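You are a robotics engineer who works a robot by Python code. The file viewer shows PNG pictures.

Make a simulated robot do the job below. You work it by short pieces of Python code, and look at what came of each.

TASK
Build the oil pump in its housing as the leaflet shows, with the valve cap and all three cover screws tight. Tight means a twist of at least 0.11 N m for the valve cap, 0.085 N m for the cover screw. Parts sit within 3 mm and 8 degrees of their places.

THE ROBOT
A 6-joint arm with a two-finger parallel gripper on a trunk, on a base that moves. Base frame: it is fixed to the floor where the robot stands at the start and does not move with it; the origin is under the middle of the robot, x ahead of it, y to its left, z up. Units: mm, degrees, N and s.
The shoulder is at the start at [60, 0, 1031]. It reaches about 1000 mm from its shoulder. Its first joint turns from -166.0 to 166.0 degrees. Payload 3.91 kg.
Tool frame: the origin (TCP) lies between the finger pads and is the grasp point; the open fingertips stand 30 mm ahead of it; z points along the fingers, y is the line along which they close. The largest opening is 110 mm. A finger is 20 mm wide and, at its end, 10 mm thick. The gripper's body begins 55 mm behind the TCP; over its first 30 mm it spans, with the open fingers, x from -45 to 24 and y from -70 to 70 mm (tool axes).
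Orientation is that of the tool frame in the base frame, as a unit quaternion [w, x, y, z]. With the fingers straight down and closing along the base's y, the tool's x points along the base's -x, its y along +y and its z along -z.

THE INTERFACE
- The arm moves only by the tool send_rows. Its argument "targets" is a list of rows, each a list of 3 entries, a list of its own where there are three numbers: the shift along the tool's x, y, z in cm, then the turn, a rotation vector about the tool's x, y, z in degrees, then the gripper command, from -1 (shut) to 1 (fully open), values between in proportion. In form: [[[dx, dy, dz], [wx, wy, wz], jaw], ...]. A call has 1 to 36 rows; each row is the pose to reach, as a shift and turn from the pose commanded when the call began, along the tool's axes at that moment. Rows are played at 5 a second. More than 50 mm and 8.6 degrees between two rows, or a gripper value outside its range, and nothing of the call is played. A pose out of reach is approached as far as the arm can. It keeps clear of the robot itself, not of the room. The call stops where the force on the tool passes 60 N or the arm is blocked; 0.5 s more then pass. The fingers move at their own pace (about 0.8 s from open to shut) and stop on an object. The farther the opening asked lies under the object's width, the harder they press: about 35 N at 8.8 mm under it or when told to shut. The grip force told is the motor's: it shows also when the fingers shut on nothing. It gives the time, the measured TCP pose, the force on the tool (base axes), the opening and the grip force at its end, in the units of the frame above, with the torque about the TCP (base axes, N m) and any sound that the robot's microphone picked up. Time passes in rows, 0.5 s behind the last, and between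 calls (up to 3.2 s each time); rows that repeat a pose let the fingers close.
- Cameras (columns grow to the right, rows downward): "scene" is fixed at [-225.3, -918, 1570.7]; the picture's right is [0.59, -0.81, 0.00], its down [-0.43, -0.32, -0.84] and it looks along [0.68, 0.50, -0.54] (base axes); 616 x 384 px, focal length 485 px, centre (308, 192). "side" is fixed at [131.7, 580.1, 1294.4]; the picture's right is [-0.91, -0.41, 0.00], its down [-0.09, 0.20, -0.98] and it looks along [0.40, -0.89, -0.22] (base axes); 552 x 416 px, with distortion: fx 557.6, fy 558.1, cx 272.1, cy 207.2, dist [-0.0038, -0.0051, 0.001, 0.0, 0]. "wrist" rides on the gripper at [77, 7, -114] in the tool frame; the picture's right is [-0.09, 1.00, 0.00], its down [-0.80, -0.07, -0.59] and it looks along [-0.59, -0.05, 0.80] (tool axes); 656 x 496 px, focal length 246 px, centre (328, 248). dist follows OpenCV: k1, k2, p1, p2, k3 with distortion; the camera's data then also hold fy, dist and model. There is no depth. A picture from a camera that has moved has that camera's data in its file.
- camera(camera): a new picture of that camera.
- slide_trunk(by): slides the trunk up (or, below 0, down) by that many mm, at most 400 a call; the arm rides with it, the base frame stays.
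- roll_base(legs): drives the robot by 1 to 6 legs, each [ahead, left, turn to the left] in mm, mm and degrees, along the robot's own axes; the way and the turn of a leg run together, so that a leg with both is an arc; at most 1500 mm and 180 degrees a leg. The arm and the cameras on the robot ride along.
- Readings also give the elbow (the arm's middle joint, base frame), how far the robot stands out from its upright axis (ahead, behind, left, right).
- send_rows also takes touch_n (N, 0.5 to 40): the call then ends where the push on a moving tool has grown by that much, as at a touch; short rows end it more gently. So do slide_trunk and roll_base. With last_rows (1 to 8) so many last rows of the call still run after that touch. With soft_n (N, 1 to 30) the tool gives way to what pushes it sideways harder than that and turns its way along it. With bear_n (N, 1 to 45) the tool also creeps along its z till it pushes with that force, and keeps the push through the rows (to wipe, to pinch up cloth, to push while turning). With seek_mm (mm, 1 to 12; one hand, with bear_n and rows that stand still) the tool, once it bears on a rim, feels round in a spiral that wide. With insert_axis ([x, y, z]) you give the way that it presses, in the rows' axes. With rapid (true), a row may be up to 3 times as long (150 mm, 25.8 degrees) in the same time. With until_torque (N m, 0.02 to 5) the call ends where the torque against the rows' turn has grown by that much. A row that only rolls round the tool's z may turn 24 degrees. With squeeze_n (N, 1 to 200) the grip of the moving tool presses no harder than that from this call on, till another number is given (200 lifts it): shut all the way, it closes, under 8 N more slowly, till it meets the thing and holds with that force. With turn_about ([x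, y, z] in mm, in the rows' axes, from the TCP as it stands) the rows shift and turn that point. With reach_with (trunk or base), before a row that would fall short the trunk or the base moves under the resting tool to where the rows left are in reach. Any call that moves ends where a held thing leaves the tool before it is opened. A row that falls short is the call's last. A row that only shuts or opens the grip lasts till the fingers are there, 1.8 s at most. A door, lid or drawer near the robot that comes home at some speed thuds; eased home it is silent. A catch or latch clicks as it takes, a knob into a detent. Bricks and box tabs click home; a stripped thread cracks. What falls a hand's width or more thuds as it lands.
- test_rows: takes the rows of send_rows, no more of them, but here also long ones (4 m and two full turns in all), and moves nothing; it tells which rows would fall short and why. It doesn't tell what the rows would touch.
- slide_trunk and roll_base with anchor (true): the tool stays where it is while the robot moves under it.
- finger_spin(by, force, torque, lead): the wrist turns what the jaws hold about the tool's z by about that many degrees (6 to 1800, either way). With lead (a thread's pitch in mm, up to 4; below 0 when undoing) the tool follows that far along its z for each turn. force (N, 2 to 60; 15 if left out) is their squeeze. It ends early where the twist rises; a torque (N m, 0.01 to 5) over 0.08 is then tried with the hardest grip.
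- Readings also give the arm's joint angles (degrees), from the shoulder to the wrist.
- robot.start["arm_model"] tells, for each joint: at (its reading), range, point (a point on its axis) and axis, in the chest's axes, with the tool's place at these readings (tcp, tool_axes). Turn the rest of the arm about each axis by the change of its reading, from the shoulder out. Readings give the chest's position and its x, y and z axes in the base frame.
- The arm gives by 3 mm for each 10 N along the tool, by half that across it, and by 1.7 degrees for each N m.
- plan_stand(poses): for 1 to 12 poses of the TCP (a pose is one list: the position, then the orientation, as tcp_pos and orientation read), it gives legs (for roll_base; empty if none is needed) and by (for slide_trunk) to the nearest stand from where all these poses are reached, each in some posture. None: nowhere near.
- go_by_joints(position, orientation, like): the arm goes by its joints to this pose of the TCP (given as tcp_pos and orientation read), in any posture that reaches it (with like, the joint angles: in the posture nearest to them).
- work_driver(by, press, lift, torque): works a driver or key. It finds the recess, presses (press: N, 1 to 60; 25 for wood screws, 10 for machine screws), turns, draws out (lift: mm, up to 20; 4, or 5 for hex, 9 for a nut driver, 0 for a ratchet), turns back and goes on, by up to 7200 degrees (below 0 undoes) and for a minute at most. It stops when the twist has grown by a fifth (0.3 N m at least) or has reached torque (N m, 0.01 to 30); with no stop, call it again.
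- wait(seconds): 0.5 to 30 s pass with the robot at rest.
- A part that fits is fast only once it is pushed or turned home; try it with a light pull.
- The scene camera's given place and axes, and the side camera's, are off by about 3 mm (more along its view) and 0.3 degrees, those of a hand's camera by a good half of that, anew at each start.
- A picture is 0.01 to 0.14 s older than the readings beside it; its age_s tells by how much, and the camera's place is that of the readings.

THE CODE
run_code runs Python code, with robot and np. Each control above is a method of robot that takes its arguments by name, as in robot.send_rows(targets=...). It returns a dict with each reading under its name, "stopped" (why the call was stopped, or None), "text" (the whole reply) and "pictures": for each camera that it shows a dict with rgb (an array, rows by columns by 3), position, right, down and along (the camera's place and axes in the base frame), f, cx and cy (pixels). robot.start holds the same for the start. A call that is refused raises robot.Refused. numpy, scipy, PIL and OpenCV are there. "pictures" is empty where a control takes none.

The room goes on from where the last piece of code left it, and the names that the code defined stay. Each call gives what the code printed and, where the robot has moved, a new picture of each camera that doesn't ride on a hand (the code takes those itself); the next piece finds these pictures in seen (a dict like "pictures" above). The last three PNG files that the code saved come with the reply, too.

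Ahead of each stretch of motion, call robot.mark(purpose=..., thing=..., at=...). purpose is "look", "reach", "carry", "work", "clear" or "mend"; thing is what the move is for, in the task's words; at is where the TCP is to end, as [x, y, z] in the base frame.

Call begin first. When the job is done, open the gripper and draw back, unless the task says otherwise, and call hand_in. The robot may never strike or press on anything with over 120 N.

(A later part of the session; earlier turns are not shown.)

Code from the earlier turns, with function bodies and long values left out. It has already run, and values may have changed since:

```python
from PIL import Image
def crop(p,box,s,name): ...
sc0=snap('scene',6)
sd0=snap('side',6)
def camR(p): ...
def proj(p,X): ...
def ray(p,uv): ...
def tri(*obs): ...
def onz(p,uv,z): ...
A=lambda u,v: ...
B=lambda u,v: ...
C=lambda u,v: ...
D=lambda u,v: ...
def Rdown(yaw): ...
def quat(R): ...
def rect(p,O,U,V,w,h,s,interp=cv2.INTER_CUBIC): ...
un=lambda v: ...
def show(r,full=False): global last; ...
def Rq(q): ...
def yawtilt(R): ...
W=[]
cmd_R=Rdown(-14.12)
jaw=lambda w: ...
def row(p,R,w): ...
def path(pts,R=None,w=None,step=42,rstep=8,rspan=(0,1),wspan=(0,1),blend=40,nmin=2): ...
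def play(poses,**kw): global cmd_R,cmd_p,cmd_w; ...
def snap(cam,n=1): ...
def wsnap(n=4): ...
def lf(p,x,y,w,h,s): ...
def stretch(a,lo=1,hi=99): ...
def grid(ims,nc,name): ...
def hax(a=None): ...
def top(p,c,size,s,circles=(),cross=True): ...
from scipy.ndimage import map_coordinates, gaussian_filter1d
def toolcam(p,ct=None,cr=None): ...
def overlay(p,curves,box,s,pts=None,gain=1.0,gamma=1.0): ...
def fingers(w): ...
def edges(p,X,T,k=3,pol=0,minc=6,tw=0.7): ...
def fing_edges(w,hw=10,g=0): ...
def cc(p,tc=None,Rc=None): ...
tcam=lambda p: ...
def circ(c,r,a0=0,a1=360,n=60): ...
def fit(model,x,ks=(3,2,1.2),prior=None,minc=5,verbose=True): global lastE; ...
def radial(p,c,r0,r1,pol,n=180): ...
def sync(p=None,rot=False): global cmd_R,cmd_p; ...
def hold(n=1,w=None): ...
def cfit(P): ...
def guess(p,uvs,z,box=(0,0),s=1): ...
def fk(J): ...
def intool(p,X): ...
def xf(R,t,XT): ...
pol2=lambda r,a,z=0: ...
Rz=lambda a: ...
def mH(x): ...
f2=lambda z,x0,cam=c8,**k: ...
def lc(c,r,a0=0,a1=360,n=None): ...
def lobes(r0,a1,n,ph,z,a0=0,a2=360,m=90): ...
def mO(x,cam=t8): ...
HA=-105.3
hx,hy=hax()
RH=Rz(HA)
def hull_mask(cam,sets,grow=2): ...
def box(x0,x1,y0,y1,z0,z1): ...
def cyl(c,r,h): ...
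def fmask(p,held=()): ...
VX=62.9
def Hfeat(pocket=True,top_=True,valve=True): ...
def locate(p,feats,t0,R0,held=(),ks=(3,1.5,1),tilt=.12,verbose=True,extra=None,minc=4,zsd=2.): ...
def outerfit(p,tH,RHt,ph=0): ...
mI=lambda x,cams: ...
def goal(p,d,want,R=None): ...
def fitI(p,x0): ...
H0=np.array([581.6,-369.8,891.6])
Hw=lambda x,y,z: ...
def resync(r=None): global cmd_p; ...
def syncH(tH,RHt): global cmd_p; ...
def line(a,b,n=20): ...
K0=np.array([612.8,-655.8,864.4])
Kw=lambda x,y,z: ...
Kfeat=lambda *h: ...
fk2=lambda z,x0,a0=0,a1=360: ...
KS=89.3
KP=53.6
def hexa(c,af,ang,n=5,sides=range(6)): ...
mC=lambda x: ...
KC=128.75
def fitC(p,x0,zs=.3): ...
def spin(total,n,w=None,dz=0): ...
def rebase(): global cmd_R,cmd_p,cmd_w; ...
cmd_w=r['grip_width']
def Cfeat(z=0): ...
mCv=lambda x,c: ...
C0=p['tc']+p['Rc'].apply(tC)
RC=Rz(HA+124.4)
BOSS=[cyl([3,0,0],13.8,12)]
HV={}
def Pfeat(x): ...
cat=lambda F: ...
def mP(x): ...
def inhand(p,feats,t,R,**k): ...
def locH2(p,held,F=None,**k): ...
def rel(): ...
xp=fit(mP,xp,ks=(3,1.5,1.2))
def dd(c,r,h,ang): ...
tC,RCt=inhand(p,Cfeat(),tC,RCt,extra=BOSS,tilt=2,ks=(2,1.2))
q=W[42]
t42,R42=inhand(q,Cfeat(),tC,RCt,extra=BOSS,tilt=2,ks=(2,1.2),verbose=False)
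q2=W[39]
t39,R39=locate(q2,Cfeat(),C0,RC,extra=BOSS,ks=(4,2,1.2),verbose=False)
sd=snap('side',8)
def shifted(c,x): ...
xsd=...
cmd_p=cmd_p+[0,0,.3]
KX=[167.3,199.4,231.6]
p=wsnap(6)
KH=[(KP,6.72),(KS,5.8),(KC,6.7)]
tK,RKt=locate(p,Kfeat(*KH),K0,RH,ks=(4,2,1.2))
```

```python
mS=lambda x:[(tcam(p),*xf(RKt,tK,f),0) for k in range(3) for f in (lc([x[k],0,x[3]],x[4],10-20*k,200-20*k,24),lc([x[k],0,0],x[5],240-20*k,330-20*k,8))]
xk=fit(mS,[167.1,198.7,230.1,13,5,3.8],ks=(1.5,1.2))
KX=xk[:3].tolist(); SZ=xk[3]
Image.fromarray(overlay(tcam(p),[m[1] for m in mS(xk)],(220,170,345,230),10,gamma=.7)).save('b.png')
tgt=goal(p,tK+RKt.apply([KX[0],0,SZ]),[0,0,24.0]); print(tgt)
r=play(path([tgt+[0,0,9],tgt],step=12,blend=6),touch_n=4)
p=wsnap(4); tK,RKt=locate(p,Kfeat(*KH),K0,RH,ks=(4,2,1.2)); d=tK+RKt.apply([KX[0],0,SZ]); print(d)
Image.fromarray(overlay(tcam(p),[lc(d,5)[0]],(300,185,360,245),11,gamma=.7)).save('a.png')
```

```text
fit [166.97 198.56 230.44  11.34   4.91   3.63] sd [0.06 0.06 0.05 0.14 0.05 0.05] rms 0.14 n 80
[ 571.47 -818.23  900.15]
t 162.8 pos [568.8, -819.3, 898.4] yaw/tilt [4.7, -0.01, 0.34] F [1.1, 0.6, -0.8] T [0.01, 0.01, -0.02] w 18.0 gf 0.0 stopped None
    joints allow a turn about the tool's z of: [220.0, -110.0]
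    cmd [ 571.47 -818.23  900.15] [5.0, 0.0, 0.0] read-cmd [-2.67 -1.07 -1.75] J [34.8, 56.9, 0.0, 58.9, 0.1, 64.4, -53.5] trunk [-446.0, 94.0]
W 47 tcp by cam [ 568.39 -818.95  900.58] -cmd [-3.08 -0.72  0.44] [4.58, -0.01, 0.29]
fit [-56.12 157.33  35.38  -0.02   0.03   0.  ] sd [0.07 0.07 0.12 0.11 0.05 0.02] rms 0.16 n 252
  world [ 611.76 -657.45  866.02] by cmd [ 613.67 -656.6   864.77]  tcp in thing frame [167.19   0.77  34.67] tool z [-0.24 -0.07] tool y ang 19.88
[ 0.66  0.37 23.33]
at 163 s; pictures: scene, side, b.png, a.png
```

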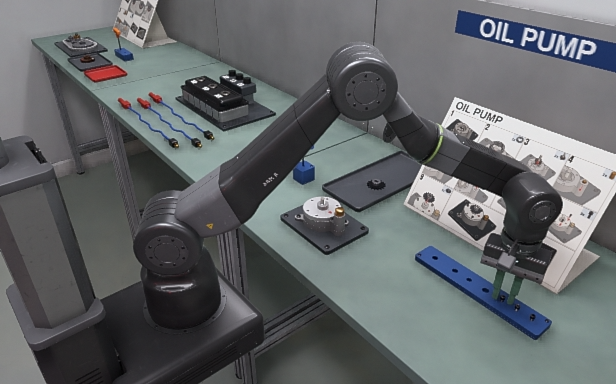

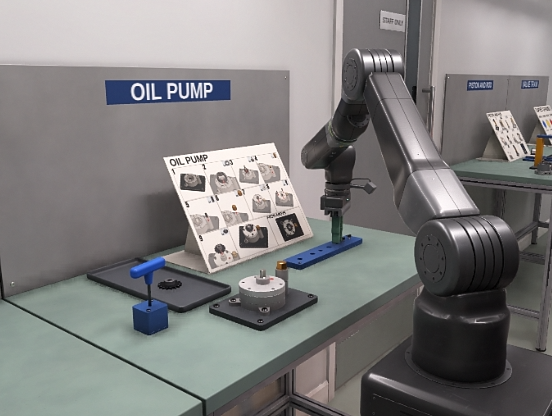

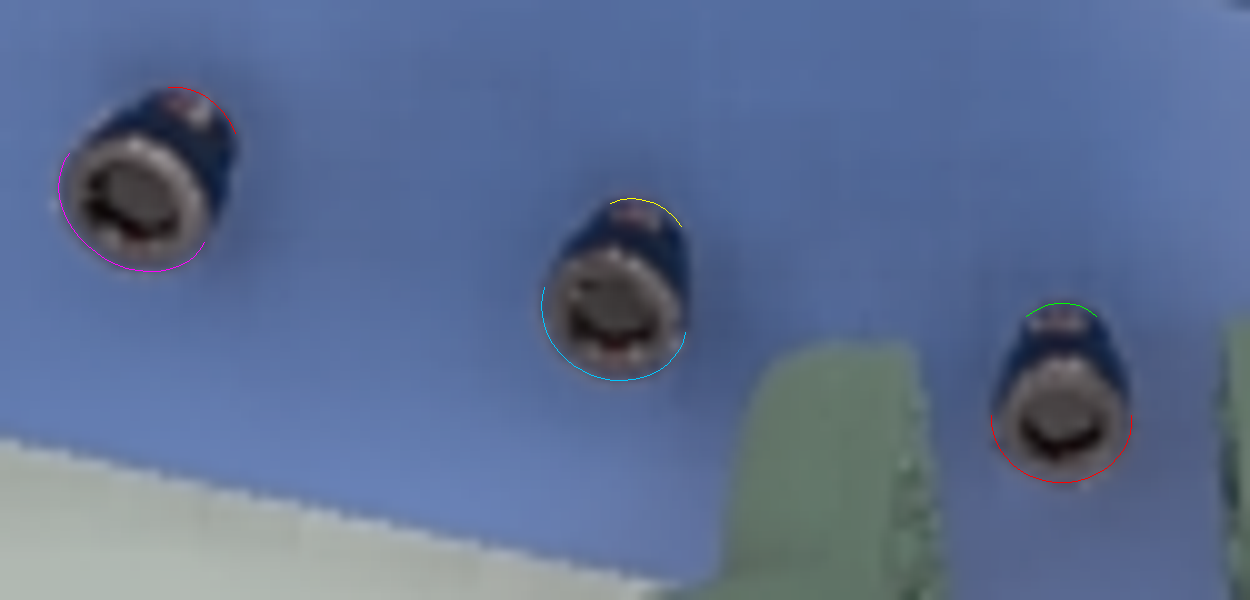

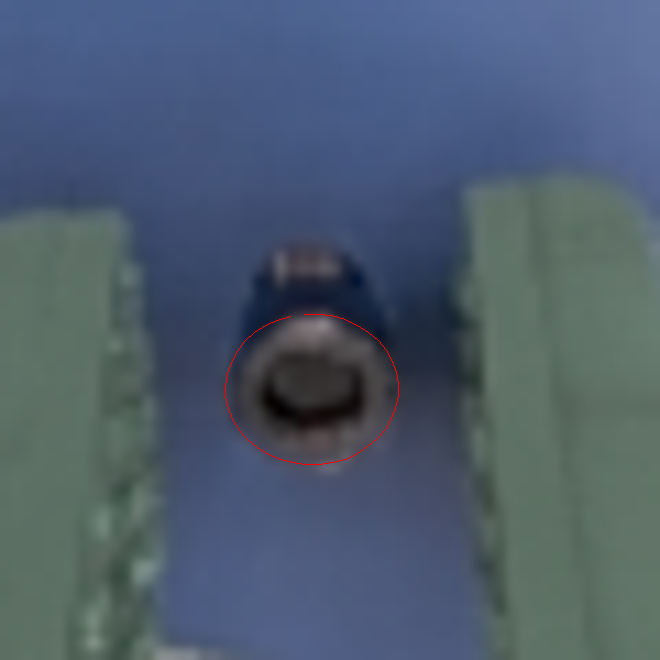

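```python
cmd_p=cmd_p+[-1.5,-.3,0]
a=cmd_p+cmd_R.apply([.5,.3,0])
r=play([(a,cmd_R,cmd_w),(a,cmd_R,0)],squeeze_n=18); pg=wsnap(4)
tK,RKt=locate(pg,Kfeat(*KH),K0,RH,ks=(4,2,1.2)); dS=tK+RKt.apply([KX[0],0,SZ]); print(dS)
CZ=11.1; CV0=Hw(-.3,.29,CZ); RCV=Rz(HA+.18)
Cw=lambda v:CV0+RCV.apply(v)
ANG=60
tgt=Cw(pol2(38,ANG,45+6))
robot.mark(purpose='carry',thing='cover screw',at=Cw(pol2(38,ANG,35)).tolist())
COCC=[cyl([3,0,0],13.8,12),cyl([3,0,0],6,28),cyl([VX,0,-40],13.3,68)]
def locC(p,held=(),skip=(),**k):
    F=[lc([0,0,0],45.7,n=120)]+[lc(pol2(38,a),3.3,n=16) for a in(60,180,300,120,255) if a not in skip]
    t0=intool(p,CV0);R0=p['Rc'].inv()*RCV
    X,T=cat(Pfeat(xp)); X=RCV.inv().apply(RH.apply(X)+H0-CV0)
    m=hull_mask(tcam(p),[R0.apply(cyl([0,0,-40],45.7,40))+t0],3); uv=proj(tcam(p),R0.apply(X)+t0)
    ok=(uv[:,0]>3)&(uv[:,1]>3)&(uv[:,0]<652)&(uv[:,1]<490); ok[ok]=m[uv[ok,1].astype(int),uv[ok,0].astype(int)]==0; ok[66::2]=False
    return locate(p,F+[(X[ok],T[ok])],CV0,RCV,held=held,extra=COCC+[cyl(pol2(38,a),5,12) for a in skip],ks=(4,2,1.2),**k)
SCH=[cyl([0,0,23],5,6),cyl([0,0,29],3,16)]
if 7<r['grip_width']<11:
    r=play(path([cmd_p+[0,0,70],tgt+[0,0,36],tgt],R=125,step=42,blend=30,rspan=(.06,.96)))
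    p=wsnap(6); tC,RCt=locC(p,SCH); print('hole in tool',tC+RCt.apply(pol2(38,ANG)))
    Image.fromarray(overlay(tcam(p),[],(200,100,460,290),4.5,gamma=.8,pts=lastE)).save('b.png')
    grid([overlay(tcam(q),[lc([0,0,23.3],5)[0],lc([0,0,45],3)[0]],(300,180,360,240),11,gamma=.7) for q in (pg,p)],2,'a.png')
    sd=snap('side',4); sc=snap('scene',4); grid([overlay(sd,[],(228,250,302,315),9),overlay(sc,[],(288,170,360,235),9)],2,'c.png')
```

```text
t 164.1 pos [568.4, -819.2, 898.7] yaw/tilt [4.7, -0.01, 0.23] F [-0.6, 0.0, -0.1] T [-0.01, -0.01, 0.01] w 9.1 gf 22.7 stopped None
    joints allow a turn about the tool's z of: [220.0, -110.0]
    cmd [ 569.45 -818.27  900.15] [5.0, 0.0, 0.0] read-cmd [-1.05 -0.93 -1.45] J [34.8, 56.8, 0.0, 59.0, 0.1, 64.2, -53.6] trunk [-446.0, 94.0]
W 48 tcp by cam [ 568.03 -818.86  900.98] -cmd [-1.42 -0.59  0.83] [4.58, 0.06, 0.23]
fit [-56.4  157.18  35.48  -0.02   0.04   0.  ] sd [0.07 0.07 0.11 0.11 0.05 0.02] rms 0.18 n 265
  world [ 611.73 -657.53  866.2 ] by cmd [ 611.94 -656.77  864.66]  tcp in thing frame [167.12   0.4   34.9 ] tool z [-0.2   0.02] tool y ang 19.88
[ 0.36  0.21 23.57]
t 169.8 pos [608.7, -396.8, 954.2] yaw/tilt [124.46, 0.1, -0.05] F [-0.2, 1.3, 0.6] T [-0.02, -0.02, 0.02] w 9.0 gf 22.2 stopped None
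    joints allow a turn about the tool's z of: [300.0, -40.0]
    cmd [ 608.77 -396.51  953.7 ] [125.0, 0.0, -0.0] read-cmd [-0.07 -0.29  0.5 ] J [-9.3, 30.0, 0.0, 99.9, 0.1, 50.1, -129.3] trunk [-446.0, 94.0]
W 49 tcp by cam [ 608.17 -396.14  952.41] -cmd [-0.6   0.37 -1.29] [124.51, -0.03, 0.07]
fit [-36.18   7.05  50.17  -0.17   0.19   0.05] sd [0.04 0.04 0.08 0.05 0.04 0.04] rms 0.22 n 167
  world [ 581.84 -370.26  902.29] by cmd [ 582.25 -370.92  903.53]  tcp in thing frame [17.98 32.01 50.28] tool z [0.12 0.12] tool y ang 139.58
hole in tool [ 1.19  0.18 50.28]
at 170 s; pictures: scene, side, b.png, a.png, c.png
```

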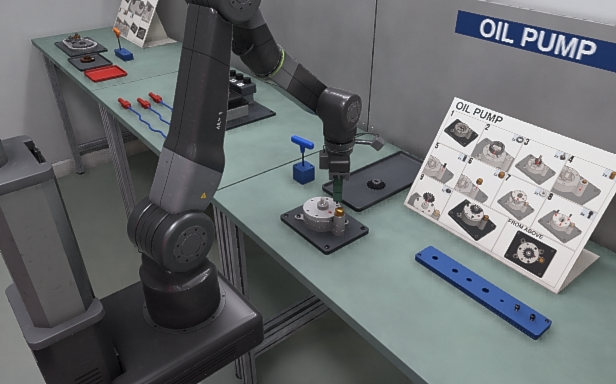

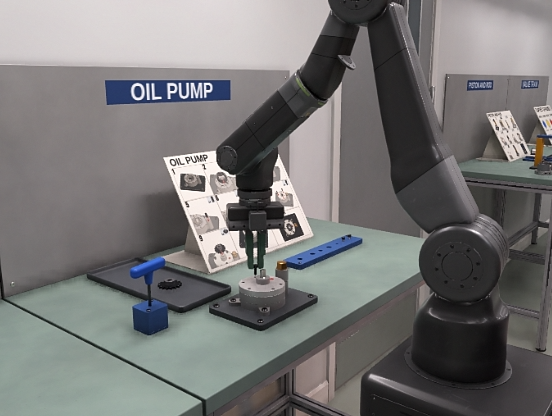

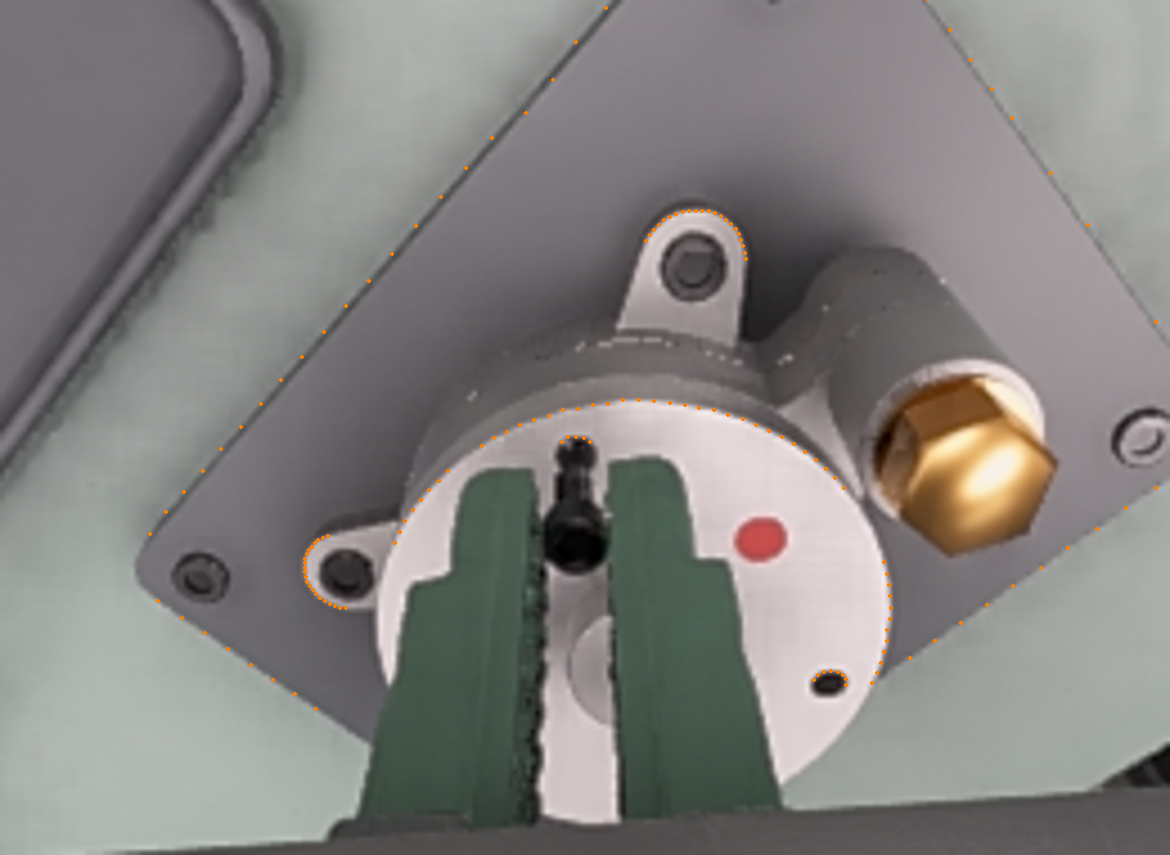

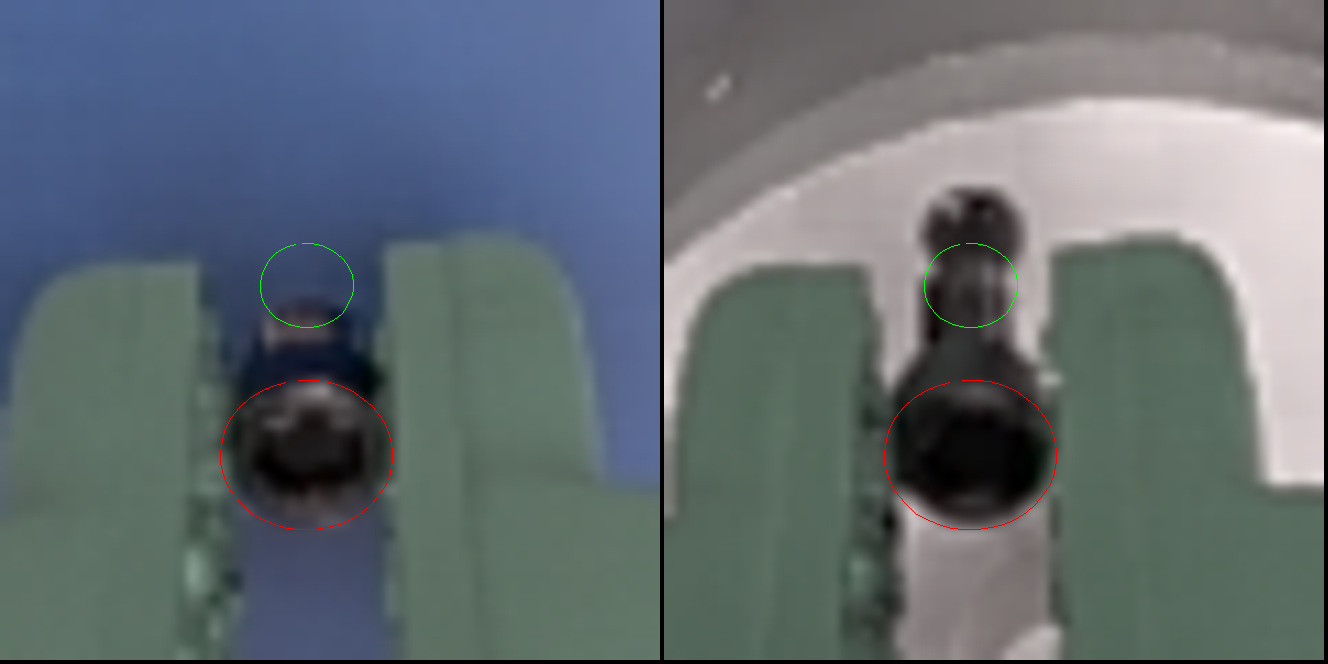

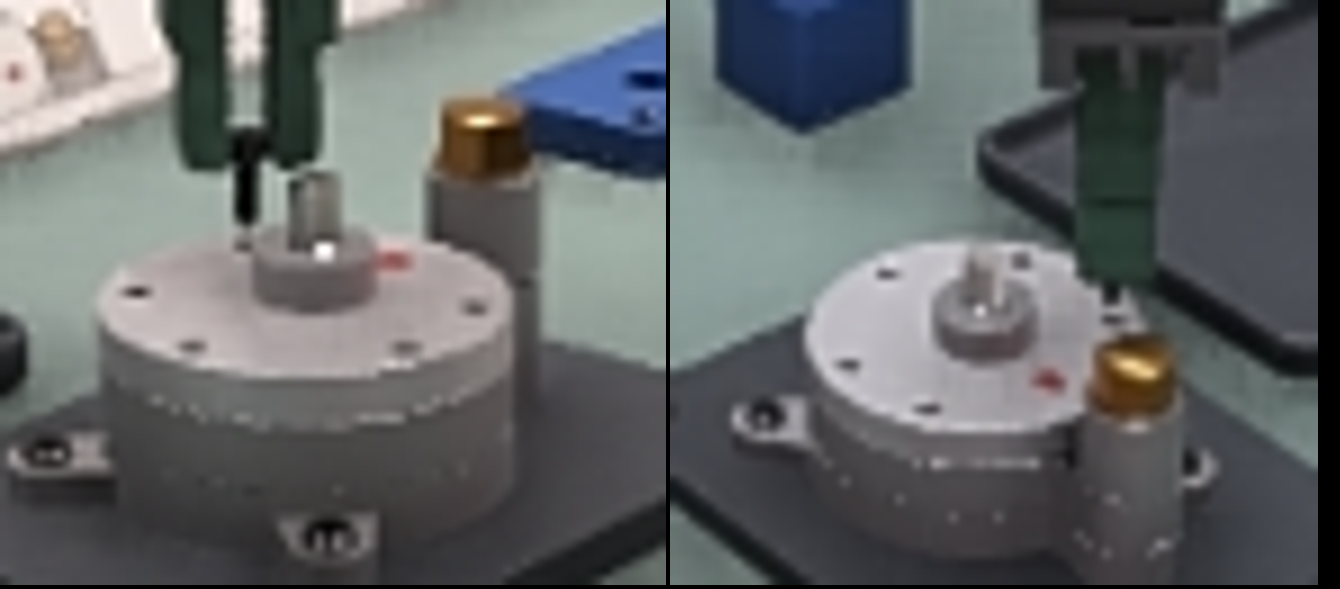

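```python
def insert(h,s,zs,touch=3):
    global cmd_p,p,tC,RCt,r
    a=cmd_p+cmd_R.apply([h[0]-s[0],h[1]-s[1],0]); z0=cmd_p[2]
    r=play([(a+[0,0,-z],cmd_R,0) for z in zs],touch_n=touch)
    p=wsnap(4); tC,RCt=locC(p,SCH,DONE); h2=tC+RCt.apply(pol2(38,ANG)); print('hole in tool',h2)
    if r['stopped']: cmd_p[2]=z0-(h[2]-h2[2])
    look2(); return h2
def look2():
    sd=snap('side',4); sc=snap('scene',4)
    grid([overlay(tcam(W[-1]),[lc([0,0,23.6],5)[0]],(300,180,360,240),8,gamma=.7),overlay(sd,[],(232,255,292,305),8),overlay(sc,[],(295,180,350,235),8)],3,'a.png')
DONE=()
h=insert(tC+RCt.apply(pol2(38,ANG)),[.4,.05],(2,4.2,6,7.5,9.5,12,14,16,17.5,19))
```

```text
t 172.3 pos [611.1, -397.7, 937.6] yaw/tilt [124.46, -0.05, -0.1] F [-1.1, -2.9, -0.9] T [-0.01, 0.05, -0.01] w 9.0 gf 22.3 stopped stopped in row 10: the force on the tool changed by as much as was asked; the commanded pose now lies on the row's line, as far along as the tool got
    joints allow a turn about the tool's z of: [300.0, -40.0] | stopped in row 10: the force on the tool changed by as much as was asked; the commanded pose now lies on the row's line, as far along as the tool got
    cmd [ 609.13 -397.24  934.7 ] [125.0, 0.0, -0.0] read-cmd [ 1.97 -0.46  2.9 ] J [-9.2, 31.8, 0.0, 100.6, -0.1, 47.7, -129.4] trunk [-446.0, 94.0]
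W 50 tcp by cam [ 608.48 -398.34  938.64] -cmd [-0.64 -1.11  3.94] [124.46, -0.11, 0.06]
fit [-37.34   6.5   34.5   -0.2    0.27   0.04] sd [0.05 0.04 0.09 0.06 0.04 0.04] rms 0.25 n 119
  world [ 581.93 -371.2   904.21] by cmd [ 582.39 -370.38  900.2 ]  tcp in thing frame [19.14 32.58 34.63] tool z [0.25 0.07] tool y ang 139.54
hole in tool [ 0.03 -0.4  34.63]
at 172 s; pictures: scene, side, a.png
```

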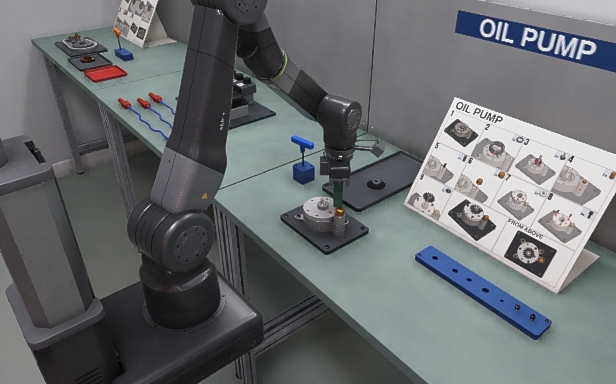

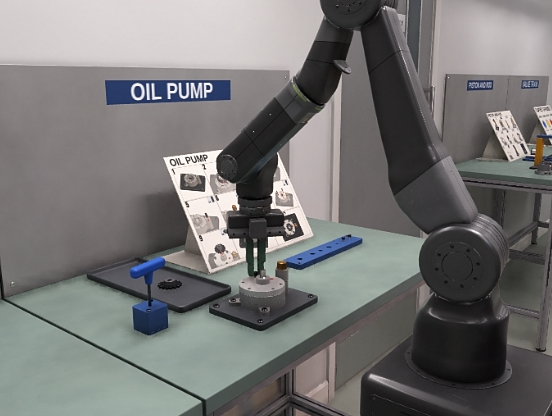

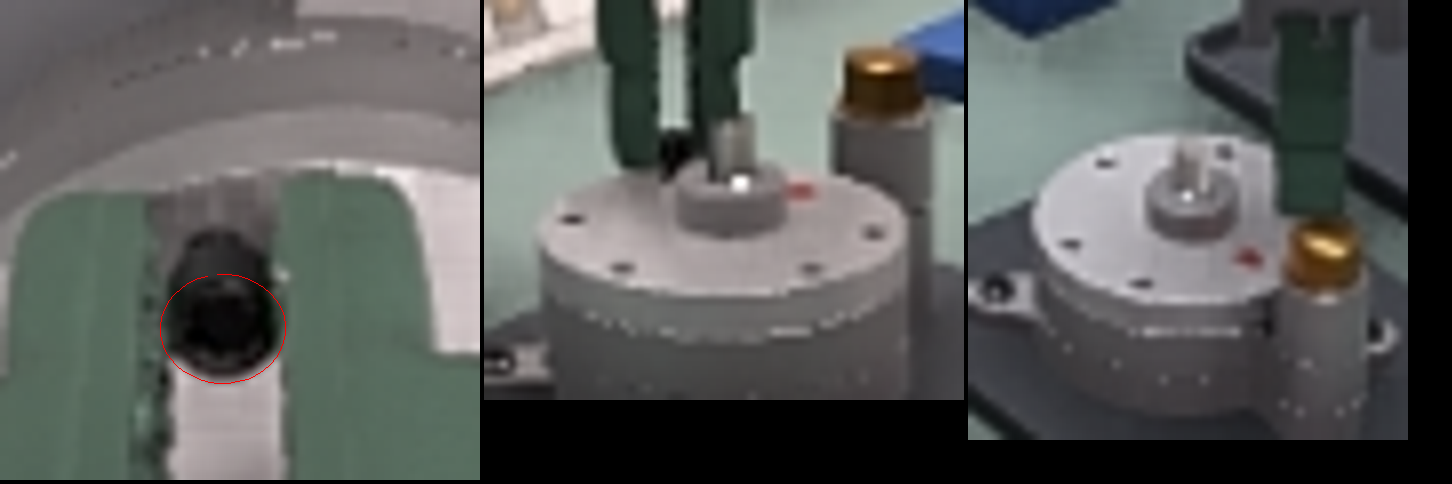

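```python
robot.mark(purpose='work',thing='cover screw',at=Cw(pol2(38,ANG,31.5)).tolist())
r=play(spin(294,13),bear_n=2.5,until_torque=0.08)
p=wsnap(4); tC,RCt=locC(p,SCH,DONE); h2=tC+RCt.apply(pol2(38,ANG)); print('hole in tool',h2); look2()
```

```text
t 175.6 pos [609.3, -396.9, 936.8] yaw/tilt [-169.56, -0.25, 0.21] F [-2.1, 0.2, 1.5] T [-0.01, 0.02, 0.01] w 8.7 gf 21.8 stopped None
    joints allow a turn about the tool's z of: [0.0, -330.0]
    cmd [ 609.13 -397.24  938.05] [-169.0, 0.0, -0.0] read-cmd [ 0.17  0.34 -1.25] J [-9.1, 32.0, 0.0, 100.3, 0.2, 47.9, 164.3] trunk [-446.0, 94.0]
W 51 tcp by cam [ 609.85 -397.94  936.25] -cmd [ 0.73 -0.71 -1.8 ] [-169.55, -0.28, 0.22]
fit [-21.04 -31.42  33.93  -0.29  -0.04  -0.  ] sd [0.03 0.04 0.07 0.05 0.04 0.04] rms 0.21 n 192
  world [ 583.31 -370.73  902.55] by cmd [ 582.48 -370.41  904.12]  tcp in thing frame [19.36 32.55 33.85] tool z [-0.18 -0.03] tool y ang -154.43
hole in tool [ 0.45 -0.07 33.85]
at 176 s; pictures: scene, side, a.png
```

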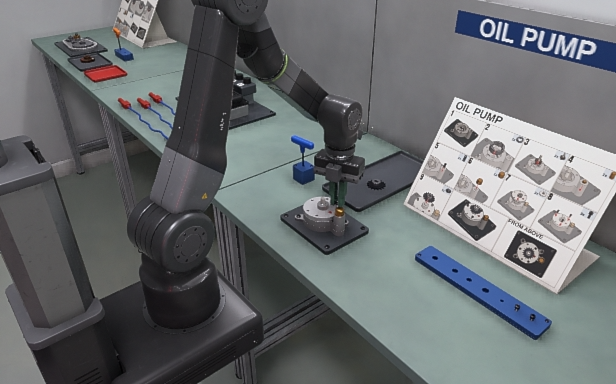

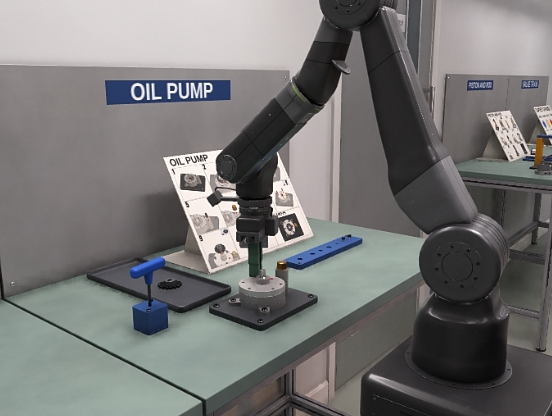

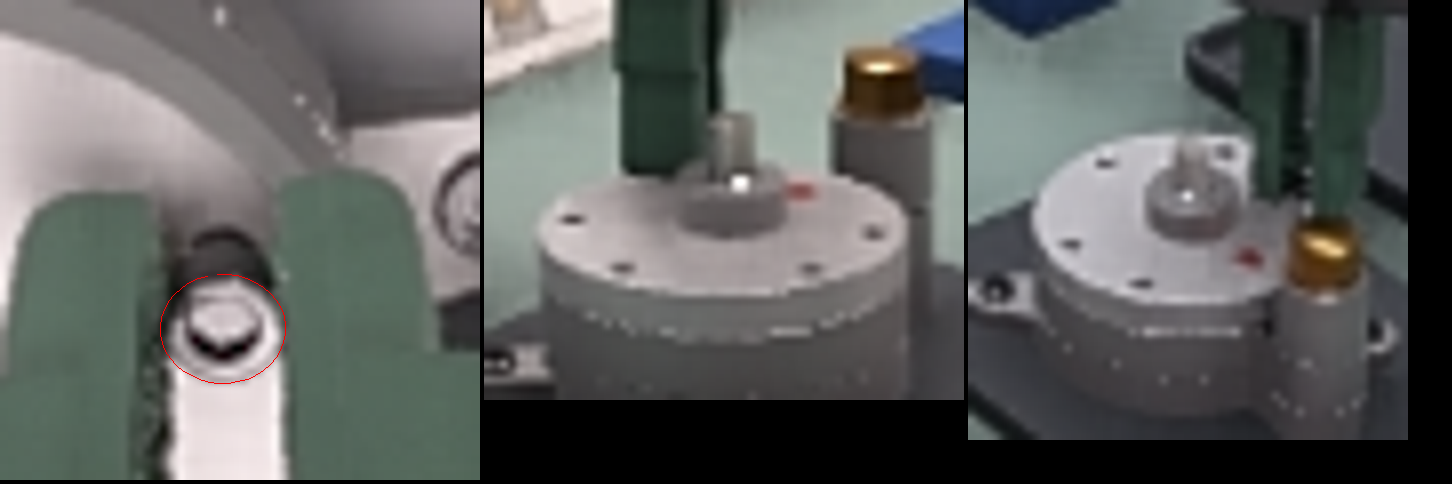

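```python
def meas(v=False):
    global p,tC,RCt
    p=wsnap(3); tC,RCt=locC(p,SCH[:1]+[cyl([0,0,26],5.5,8)],DONE,verbose=v); h=tC+RCt.apply(pol2(38,ANG))
    # head height from the far rim of its top
    R_=RCt; a0=np.degrees(np.arctan2(*R_.inv().apply([-1,0,0])[1::-1]))
    best=None
    zs=np.arange(4,13,.1); v_=[]
    for z in zs:
        uv=proj(tcam(p),xf(R_,tC,lc(pol2(38,ANG,z),4.9,a0-30,a0+30,9))[0])-.5
        v_.append(map_coordinates(p['f32'].mean(2),[uv[:,1],uv[:,0]],order=1).mean())
    g=gaussian_filter1d(np.array(v_),5,order=1); hz=zs[g.argmax()]
    print('   hole in tool',h,'head top %.1f'%hz,'tilt',np.degrees(RCt.inv().apply([0,0,1])[:2])); return h,hz
def back(h,zt=32.8,wopen=14.5,J=-163):
    """open, wind the wrist back, and settle over the screw at height zt"""
    global r
    d=W[-1]['Rc'].apply([h[0],h[1],h[2]-zt]); tot=J-last['joint angles'][6]; n=int(np.ceil(abs(tot)/23.6))
    r=play(hold(1,wopen)+[(cmd_p+d*min(1,k/5),cmd_R*Rz(tot*k/n),wopen) for k in range(1,n+1)])
def stroke(tot=326,ut=0.07,sq=14):
    global r
    n=int(np.ceil(tot/23.6))
    r=play(hold(1,0)+spin(tot,n,0,dz=tot/360),until_torque=ut,squeeze_n=sq)
h,hz=meas()
back(h*[0,0,1]); h,hz=meas()
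look2(); 
if np.abs(h[:2]).max()<.8:
    stroke(); h,hz=meas()
```

```text
W 52 tcp by cam [ 609.85 -397.94  936.25] -cmd [ 0.73 -0.71 -1.8 ] [-169.55, -0.28, 0.22]
   hole in tool [ 0.44 -0.09 33.86] head top 7.8 tilt [-0.18 -0.05]
t 179.5 pos [610.0, -397.5, 934.7] yaw/tilt [158.21, -0.13, -0.09] F [-0.5, -0.9, -0.1] T [-0.01, -0.01, 0.01] w 14.9 gf 0.0 stopped None
    joints allow a turn about the tool's z of: [330.0, -10.0]
    cmd [ 609.12 -397.23  936.99] [158.3, 0.0, -0.0] read-cmd [ 0.88 -0.27 -2.29] J [-9.3, 32.1, 0.0, 100.6, -0.2, 47.4, -162.9] trunk [-446.0, 94.0]
W 53 tcp by cam [ 609.09 -396.05  936.11] -cmd [-0.03  1.19 -0.88] [158.12, -0.19, -0.02]
   hole in tool [-0.32  0.1  32.15] head top 10.7 tilt [0.15 0.26]
t 183.6 pos [608.2, -397.4, 935.7] yaw/tilt [-167.94, -0.25, 0.2] F [-3.9, -2.0, 1.9] T [-0.07, 0.1, 0.01] w 9.3 gf 11.5 stopped None
    joints allow a turn about the tool's z of: [10.0, -330.0]
    cmd [ 609.12 -397.23  936.09] [-167.7, 0.0, -0.0] read-cmd [-0.92 -0.17 -0.39] J [-9.2, 32.2, 0.0, 100.4, 0.2, 47.5, 162.9] trunk [-446.0, 94.0]
W 54 tcp by cam [ 608.97 -396.63  934.47] -cmd [-0.15  0.6  -1.62] [-168.05, -0.23, 0.23]
   hole in tool [ 0.32 -0.06 31.77] head top 6.9 tilt [-0.18 -0.01]
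at 184 s; pictures: scene, side, a.png
```

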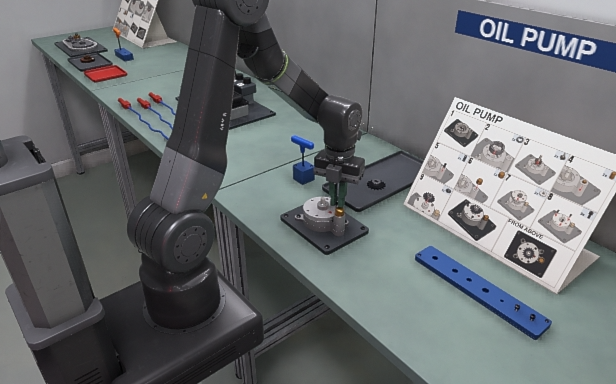

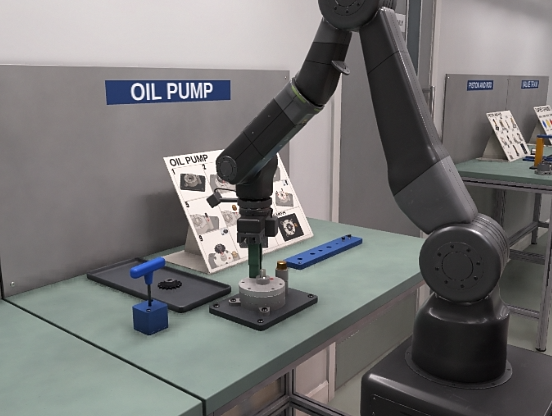

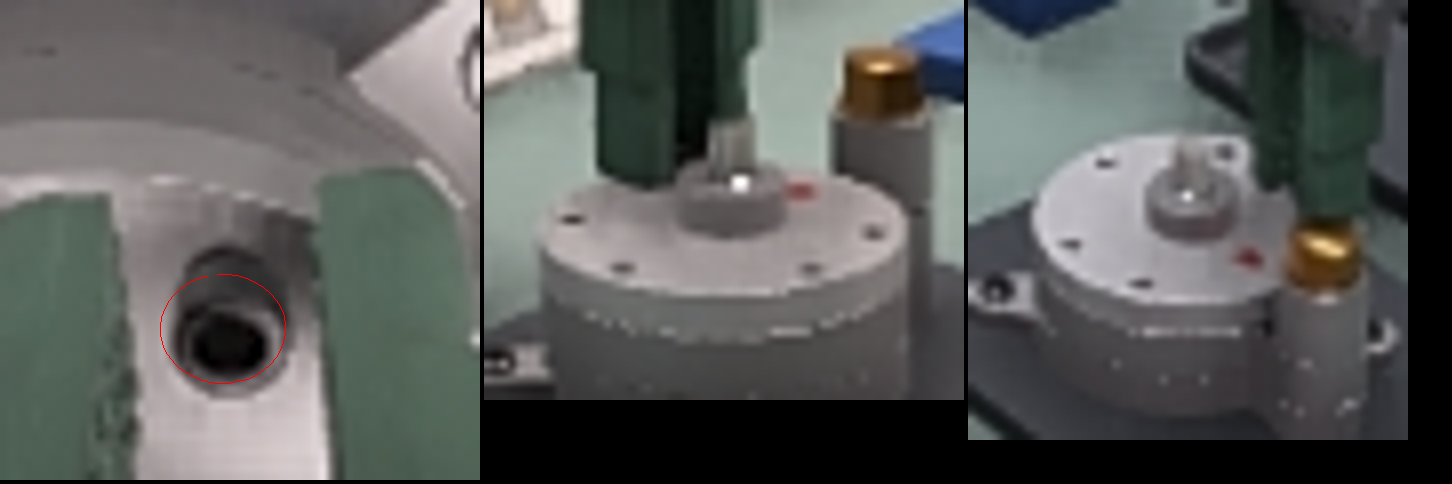

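```python
for k in range(4):
    back(h*[0,0,1],33.3); h,hz=meas()
    if np.abs(h[:2]).max()>.9 or h[2]<31.8: print('off'); break
    stroke(); st=r['stopped']; h,hz=meas()
    if st: break
look2()
```

```text
t 188.3 pos [610.6, -396.3, 935.5] yaw/tilt [157.99, -0.25, -0.07] F [-0.8, 0.3, -0.1] T [0.01, 0.01, -0.03] w 14.2 gf 0.1 stopped None
    joints allow a turn about the tool's z of: [330.0, -10.0]
    cmd [ 609.13 -397.24  937.62] [158.2, 0.0, -0.0] read-cmd [ 1.47  0.94 -2.12] J [-9.3, 32.1, 0.0, 100.5, -0.1, 47.4, -162.8] trunk [-446.0, 94.0]
W 55 tcp by cam [ 609.04 -395.46  936.12] -cmd [-0.09  1.78 -1.51] [157.97, -0.1, -0.01]
   hole in tool [-0.07  0.25 32.6 ] head top 9.5 tilt [0.07 0.28]
t 192.4 pos [608.9, -397.3, 935.3] yaw/tilt [-168.41, -0.25, 0.2] F [-1.7, -2.8, 0.2] T [-0.05, 0.02, 0.0] w 8.9 gf 16.1 stopped None
    joints allow a turn about the tool's z of: [10.0, -330.0]
    cmd [ 609.13 -397.24  936.71] [-167.8, 0.0, -0.0] read-cmd [-0.23 -0.06 -1.41] J [-9.2, 32.2, 0.0, 100.4, 0.2, 47.6, 163.4] trunk [-446.0, 94.0]
W 56 tcp by cam [ 610.1  -395.34  934.8 ] -cmd [ 0.97  1.9  -1.92] [-168.5, -0.33, 0.33]
   hole in tool [-0.18 -0.06 31.7 ] head top 5.9 tilt [-0.18 -0.11]
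t 196.1 pos [609.8, -396.3, 937.1] yaw/tilt [158.44, -0.13, -0.09] F [-0.2, 0.0, -0.6] T [-0.06, -0.02, 0.0] w 14.5 gf 0.1 stopped None
    joints allow a turn about the tool's z of: [330.0, -10.0]
    cmd [ 609.14 -397.25  938.31] [158.6, 0.0, -0.0] read-cmd [ 0.66  0.95 -1.21] J [-9.3, 31.9, 0.0, 100.5, -0.1, 47.7, -163.3] trunk [-446.0, 94.0]
W 57 tcp by cam [ 609.26 -395.58  936.92] -cmd [ 0.13  1.66 -1.39] [158.45, -0.1, 0.01]
   hole in tool [-0.18  0.21 33.64] head top 5.8 tilt [0.07 0.26]
t 200.0 pos [609.4, -397.2, 935.5] yaw/tilt [-168.07, -0.11, -0.01] F [-2.4, 0.5, 0.5] T [0.02, 0.05, -0.01] w 9.2 gf 22.3 stopped None
    joints allow a turn about the tool's z of: [10.0, -330.0]
    cmd [ 609.14 -397.25  937.41] [-167.4, 0.0, -0.0] read-cmd [ 0.26  0.05 -1.91] J [-9.3, 32.1, 0.0, 100.5, -0.1, 47.5, 163.3] trunk [-446.0, 94.0]
W 58 tcp by cam [ 608.66 -395.42  934.85] -cmd [-0.48  1.83 -2.56] [-168.15, -0.32, -0.08]
   hole in tool [ 0.13 -0.15 32.45] head top 5.1 tilt [ 0.07 -0.01]
t 203.7 pos [609.6, -396.9, 935.8] yaw/tilt [158.68, -0.15, -0.2] F [0.5, -0.4, 0.9] T [0.02, 0.04, 0.0] w 15.0 gf 0.1 stopped None
    joints allow a turn about the tool's z of: [330.0, -10.0]
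    cmd [ 609.14 -397.25  938.25] [158.9, 0.0, -0.0] read-cmd [ 0.46  0.35 -2.45] J [-9.3, 32.0, 0.0, 100.5, -0.2, 47.6, -163.4] trunk [-446.0, 94.0]
W 59 tcp by cam [ 610.23 -396.16  936.77] -cmd [ 1.09  1.09 -1.48] [158.64, -0.26, -0.06]
   hole in tool [-0.2   0.34 33.31] head top 7.7 tilt [0.14 0.18]
t 207.5 pos [609.5, -397.3, 935.5] yaw/tilt [-167.6, -0.01, 0.11] F [0.6, 2.0, 1.8] T [0.07, 0.02, 0.01] w 7.6 gf 22.8 stopped None
    joints allow a turn about the tool's z of: [10.0, -330.0]
    cmd [ 609.14 -397.25  937.35] [-167.1, 0.0, -0.0] read-cmd [ 0.36 -0.05 -1.85] J [-9.1, 32.0, 0.0, 100.5, 0.2, 47.4, 162.5] trunk [-446.0, 94.0]
W 60 tcp by cam [ 609.78 -395.65  937.  ] -cmd [ 0.64  1.6  -0.35] [-167.62, -0.0, 0.01]
   hole in tool [-0.35 -0.11 33.16] head top 4.6 tilt [-0.18  0.17]
t 211.4 pos [610.4, -397.7, 935.8] yaw/tilt [158.32, -0.34, 0.06] F [-0.9, -0.2, 0.1] T [-0.03, -0.01, 0.01] w 14.9 gf 0.1 stopped None
    joints allow a turn about the tool's z of: [330.0, -10.0]
    cmd [ 609.14 -397.25  937.49] [158.4, 0.0, -0.0] read-cmd [ 1.26 -0.45 -1.69] J [-9.2, 32.2, 0.0, 100.4, 0.1, 47.6, -163.3] trunk [-446.0, 94.0]
W 61 tcp by cam [ 610.51 -396.37  934.05] -cmd [ 1.37  0.88 -3.44] [158.31, -0.22, 0.13]
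   hole in tool [-0.45  0.13 32.15] head top 7.1 tilt [-0.14  0.04]
t 214.9 pos [608.4, -396.5, 935.2] yaw/tilt [-87.25, -0.32, -0.01] F [-2.4, 1.0, 0.9] T [0.01, 0.05, -0.04] w 8.7 gf 20.5 stopped stopped in row 13: the torque grew by the amount asked; the commanded pose is now the measured one
    joints allow a turn about the tool's z of: [90.0, -250.0] | stopped in row 13: the torque grew by the amount asked; the commanded pose is now the measured one
    cmd [ 609.14 -397.25  936.58] [-167.6, 0.0, -0.0] read-cmd [-0.74  0.75 -1.38] J [-9.2, 32.3, 0.0, 100.5, 0.0, 47.6, 82.3] trunk [-446.0, 94.0]
W 62 tcp by cam [ 608.39 -396.89  934.49] -cmd [-0.75  0.35 -2.09] [-87.22, -0.38, 0.03]
   hole in tool [ 0.43  0.67 31.38] head top 5.3 tilt [ 0.05 -0.32]
at 215 s; pictures: scene, side, a.png
```

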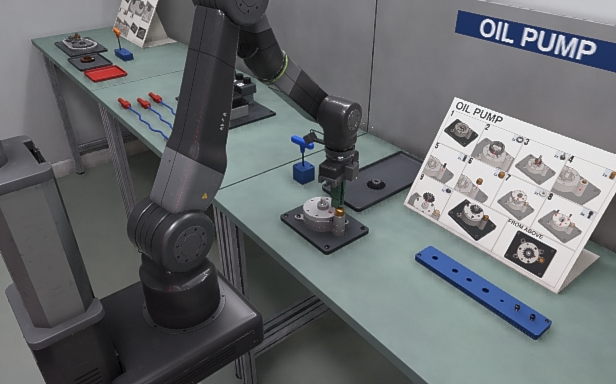

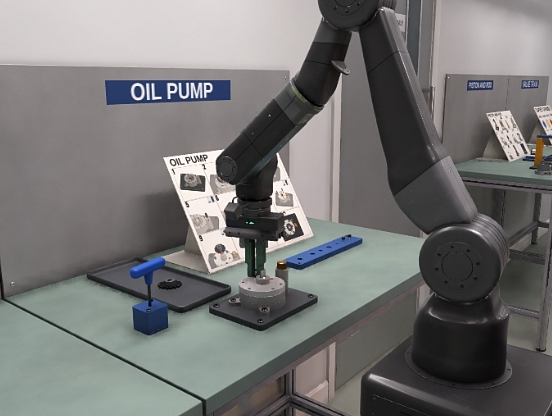

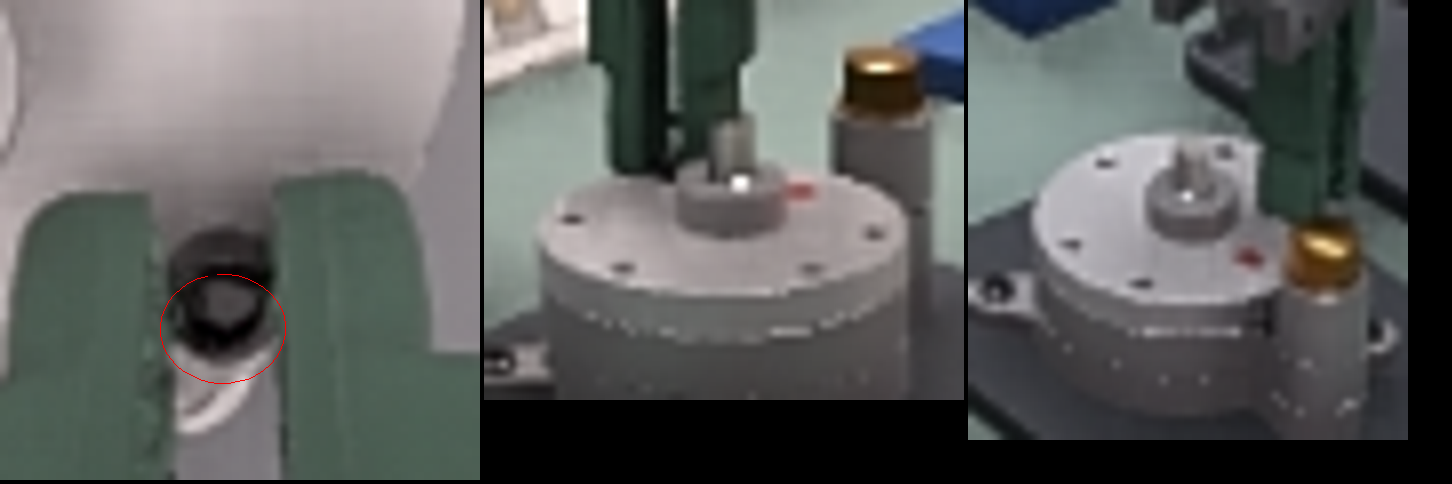

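```python
def rebase_fixed():
    global cmd_p,cmd_R
    q=W[-1]; cmd_R=q['Rc']; cmd_p=Cw(RCt.inv().apply(-tC))
rebase_fixed(); p0=p
r=play(hold(1,0)+spin(45,15,0),until_torque=0.14,squeeze_n=200)
st=r['stopped']; h,hz=meas()
if st: rebase_fixed()
grid([overlay(tcam(q),[],(312,202,344,232),18,gamma=.5) for q in (p0,p)],2,'a.png')
```

```text
t 220.4 pos [607.9, -396.9, 935.1] yaw/tilt [-131.95, -0.26, 0.01] F [-1.2, 1.6, -0.3] T [0.05, -0.02, 0.06] w 8.7 gf 34.9 stopped None
    joints allow a turn about the tool's z of: [40.0, -300.0]
    cmd [ 608.3  -396.99  934.08] [-132.22, -0.38, 0.03] read-cmd [-0.4   0.09  1.02] J [-9.1, 32.1, 0.0, 100.6, 0.0, 47.5, 126.8] trunk [-446.0, 94.0]
W 63 tcp by cam [ 608.71 -397.49  934.76] -cmd [ 0.4  -0.5   0.67] [-131.92, -0.27, 0.01]
   hole in tool [ 1.44  0.39 31.35] head top 6.5 tilt [ 0.05 -0.19]
at 220 s; pictures: scene, side, a.png
```

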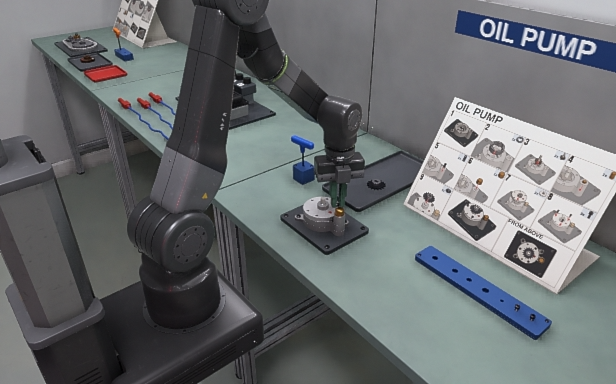

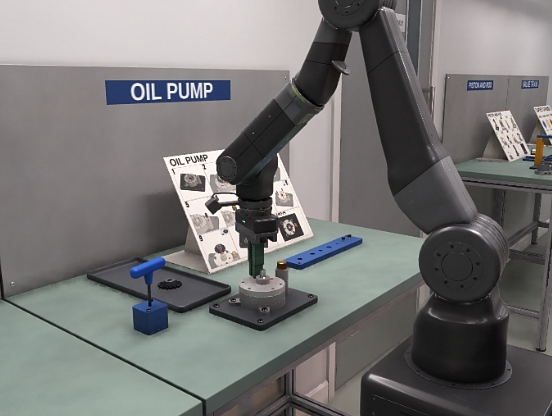

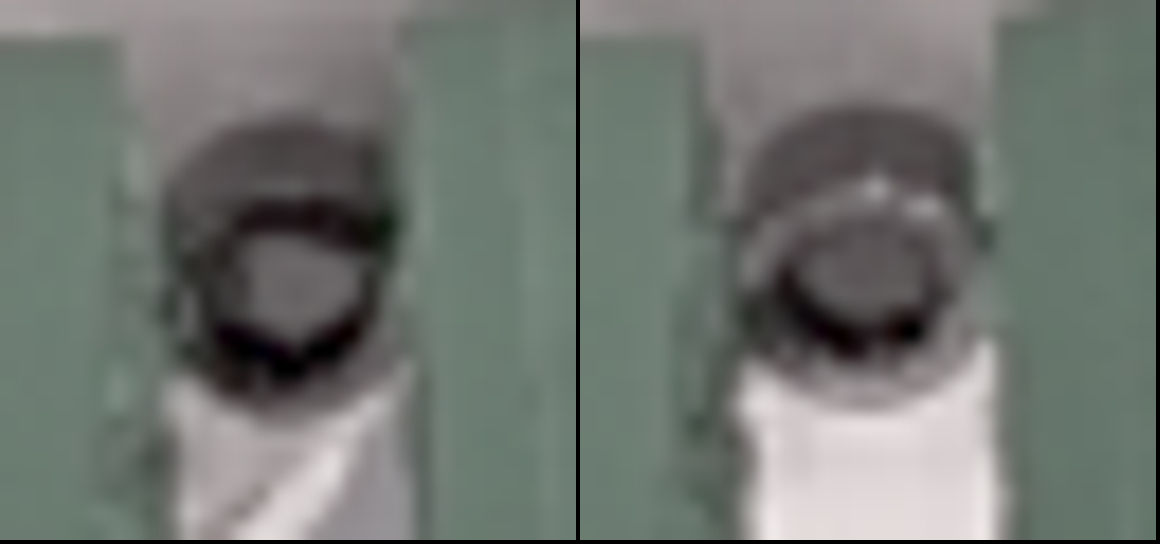

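```python
def fetch(k):
    global p,r,tK,RKt,pg,dS
    robot.mark(purpose='clear',thing='cover screw',at=(cmd_p+[0,0,45]).tolist())
    r=play(hold(1,14.5))
    robot.mark(purpose='reach',thing='cover screw',at=Kw(KX[k],0,35.5).tolist())
    r=play(path([cmd_p+[0,0,52],Hw(95,cmd_p.dot(hy)-H0.dot(hy),90),Kw(KX[k],0,76),Kw(KX[k],0,52)],R=5,w=18,step=42,blend=22,rspan=(.05,.98),wspan=(.2,1)))
    p=wsnap(4); tK,RKt=locate(p,Kfeat(*KH),K0,RH,ks=(4,2,1.2),extra=[cyl([x,0,0],5,12) for x in KX[k:]])
    i1=overlay(tcam(p),[xf(RKt,tK,lc([KX[k],0,SZ],5))[0]],(300,180,360,240),9,gamma=.7)
    xx=fit(lambda x:[(tcam(p),*xf(RKt,tK,lc([x[0],x[1],SZ],4.91,10,200,24)),0)],[KX[k],0],ks=(1.5,1.2))
    Image.fromarray(i1).save('a.png')
    if abs(xx[0]-KX[k])>1 or abs(xx[1])>1: return False
    tgt=goal(p,tK+RKt.apply([KX[k],0,SZ]),[0,0,24.4])
    r=play(path([tgt+[0,0,9],tgt],step=12,blend=6),touch_n=4)
    p=wsnap(4); tK,RKt=locate(p,Kfeat(*KH),K0,RH,ks=(4,2,1.2),extra=[cyl([x,0,0],5,12) for x in KX[k:]]); dS=tK+RKt.apply([KX[k],0,SZ]); print(dS)
    grid([i1,overlay(tcam(p),[lc(dS,5)[0]],(300,180,360,240),9,gamma=.7)],2,'a.png')
    return r['stopped'] is None
rebase_fixed()
DONE=(60,); KH=[(KP,6.72),(KS,5.8),(KC,6.8),(KX[0],3.7)]
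print(fetch(1))
```

```text
t 221.2 pos [608.5, -396.8, 935.1] yaw/tilt [-131.95, 0.04, -0.36] F [-1.0, -1.2, 0.0] T [-0.01, -0.01, 0.03] w 14.7 gf 0.2 stopped None
    mean force: [-0.37, 0.42, -0.3] | joints allow a turn about the tool's z of: [40.0, -300.0]
    cmd [ 607.63 -397.32  934.06] [-131.92, -0.27, 0.01] read-cmd [0.87 0.52 1.04] J [-9.3, 32.1, 0.0, 100.8, -0.5, 47.0, 127.5] trunk [-446.0, 94.0]
t 227.3 pos [561.2, -847.6, 919.6] yaw/tilt [4.81, 0.12, -0.11] F [0.2, -0.5, 0.0] T [-0.01, 0.01, 0.01] w 17.5 gf 0.1 stopped None
    joints allow a turn about the tool's z of: [220.0, -110.0]
    cmd [ 560.41 -847.32  916.4 ] [5.0, -0.0, -0.0] read-cmd [ 0.79 -0.28  3.2 ] J [36.9, 57.6, 0.0, 53.8, 0.0, 68.3, -55.9] trunk [-446.0, 94.0]
W 64 tcp by cam [ 560.45 -847.12  919.53] -cmd [0.04 0.2  3.13] [4.83, 0.17, -0.16]
fit [-66.83 185.11  53.49  -0.04   0.04   0.03] sd [0.06 0.07 0.09 0.11 0.05 0.02] rms 0.19 n 321
  world [ 611.62 -657.2   865.64] by cmd [ 610.85 -657.09  862.91]  tcp in thing frame [196.66   0.61  54.01] tool z [0.15 0.25] tool y ang 20.1
fit [198.58  -0.18] sd [0.06 0.06] rms 0.19 n 24
t 228.5 pos [557.5, -850.1, 900.8] yaw/tilt [4.81, 0.12, -0.11] F [-1.1, -0.3, 0.3] T [0.0, 0.0, 0.01] w 17.5 gf 0.1 stopped None
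    joints allow a turn about the tool's z of: [220.0, -110.0]
    cmd [ 559.29 -848.96  898.13] [5.0, -0.0, -0.0] read-cmd [-1.79 -1.14  2.67] J [37.1, 59.1, 0.0, 54.1, 0.0, 66.6, -56.1] trunk [-446.0, 94.0]
W 65 tcp by cam [ 559.48 -849.86  899.98] -cmd [ 0.18 -0.9   1.85] [4.84, 0.13, -0.14]
fit [-68.54 187.15  35.09  -0.03   0.03   0.04] sd [0.07 0.08 0.09 0.11 0.04 0.02] rms 0.16 n 224
  world [ 612.07 -657.69  864.54] by cmd [ 611.26 -656.55  863.03]  tcp in thing frame [199.22  -0.17  35.53] tool z [0.13 0.2 ] tool y ang 20.1
[-0.33  0.64 24.2 ]
True
at 228 s; pictures: scene, side, a.png
```

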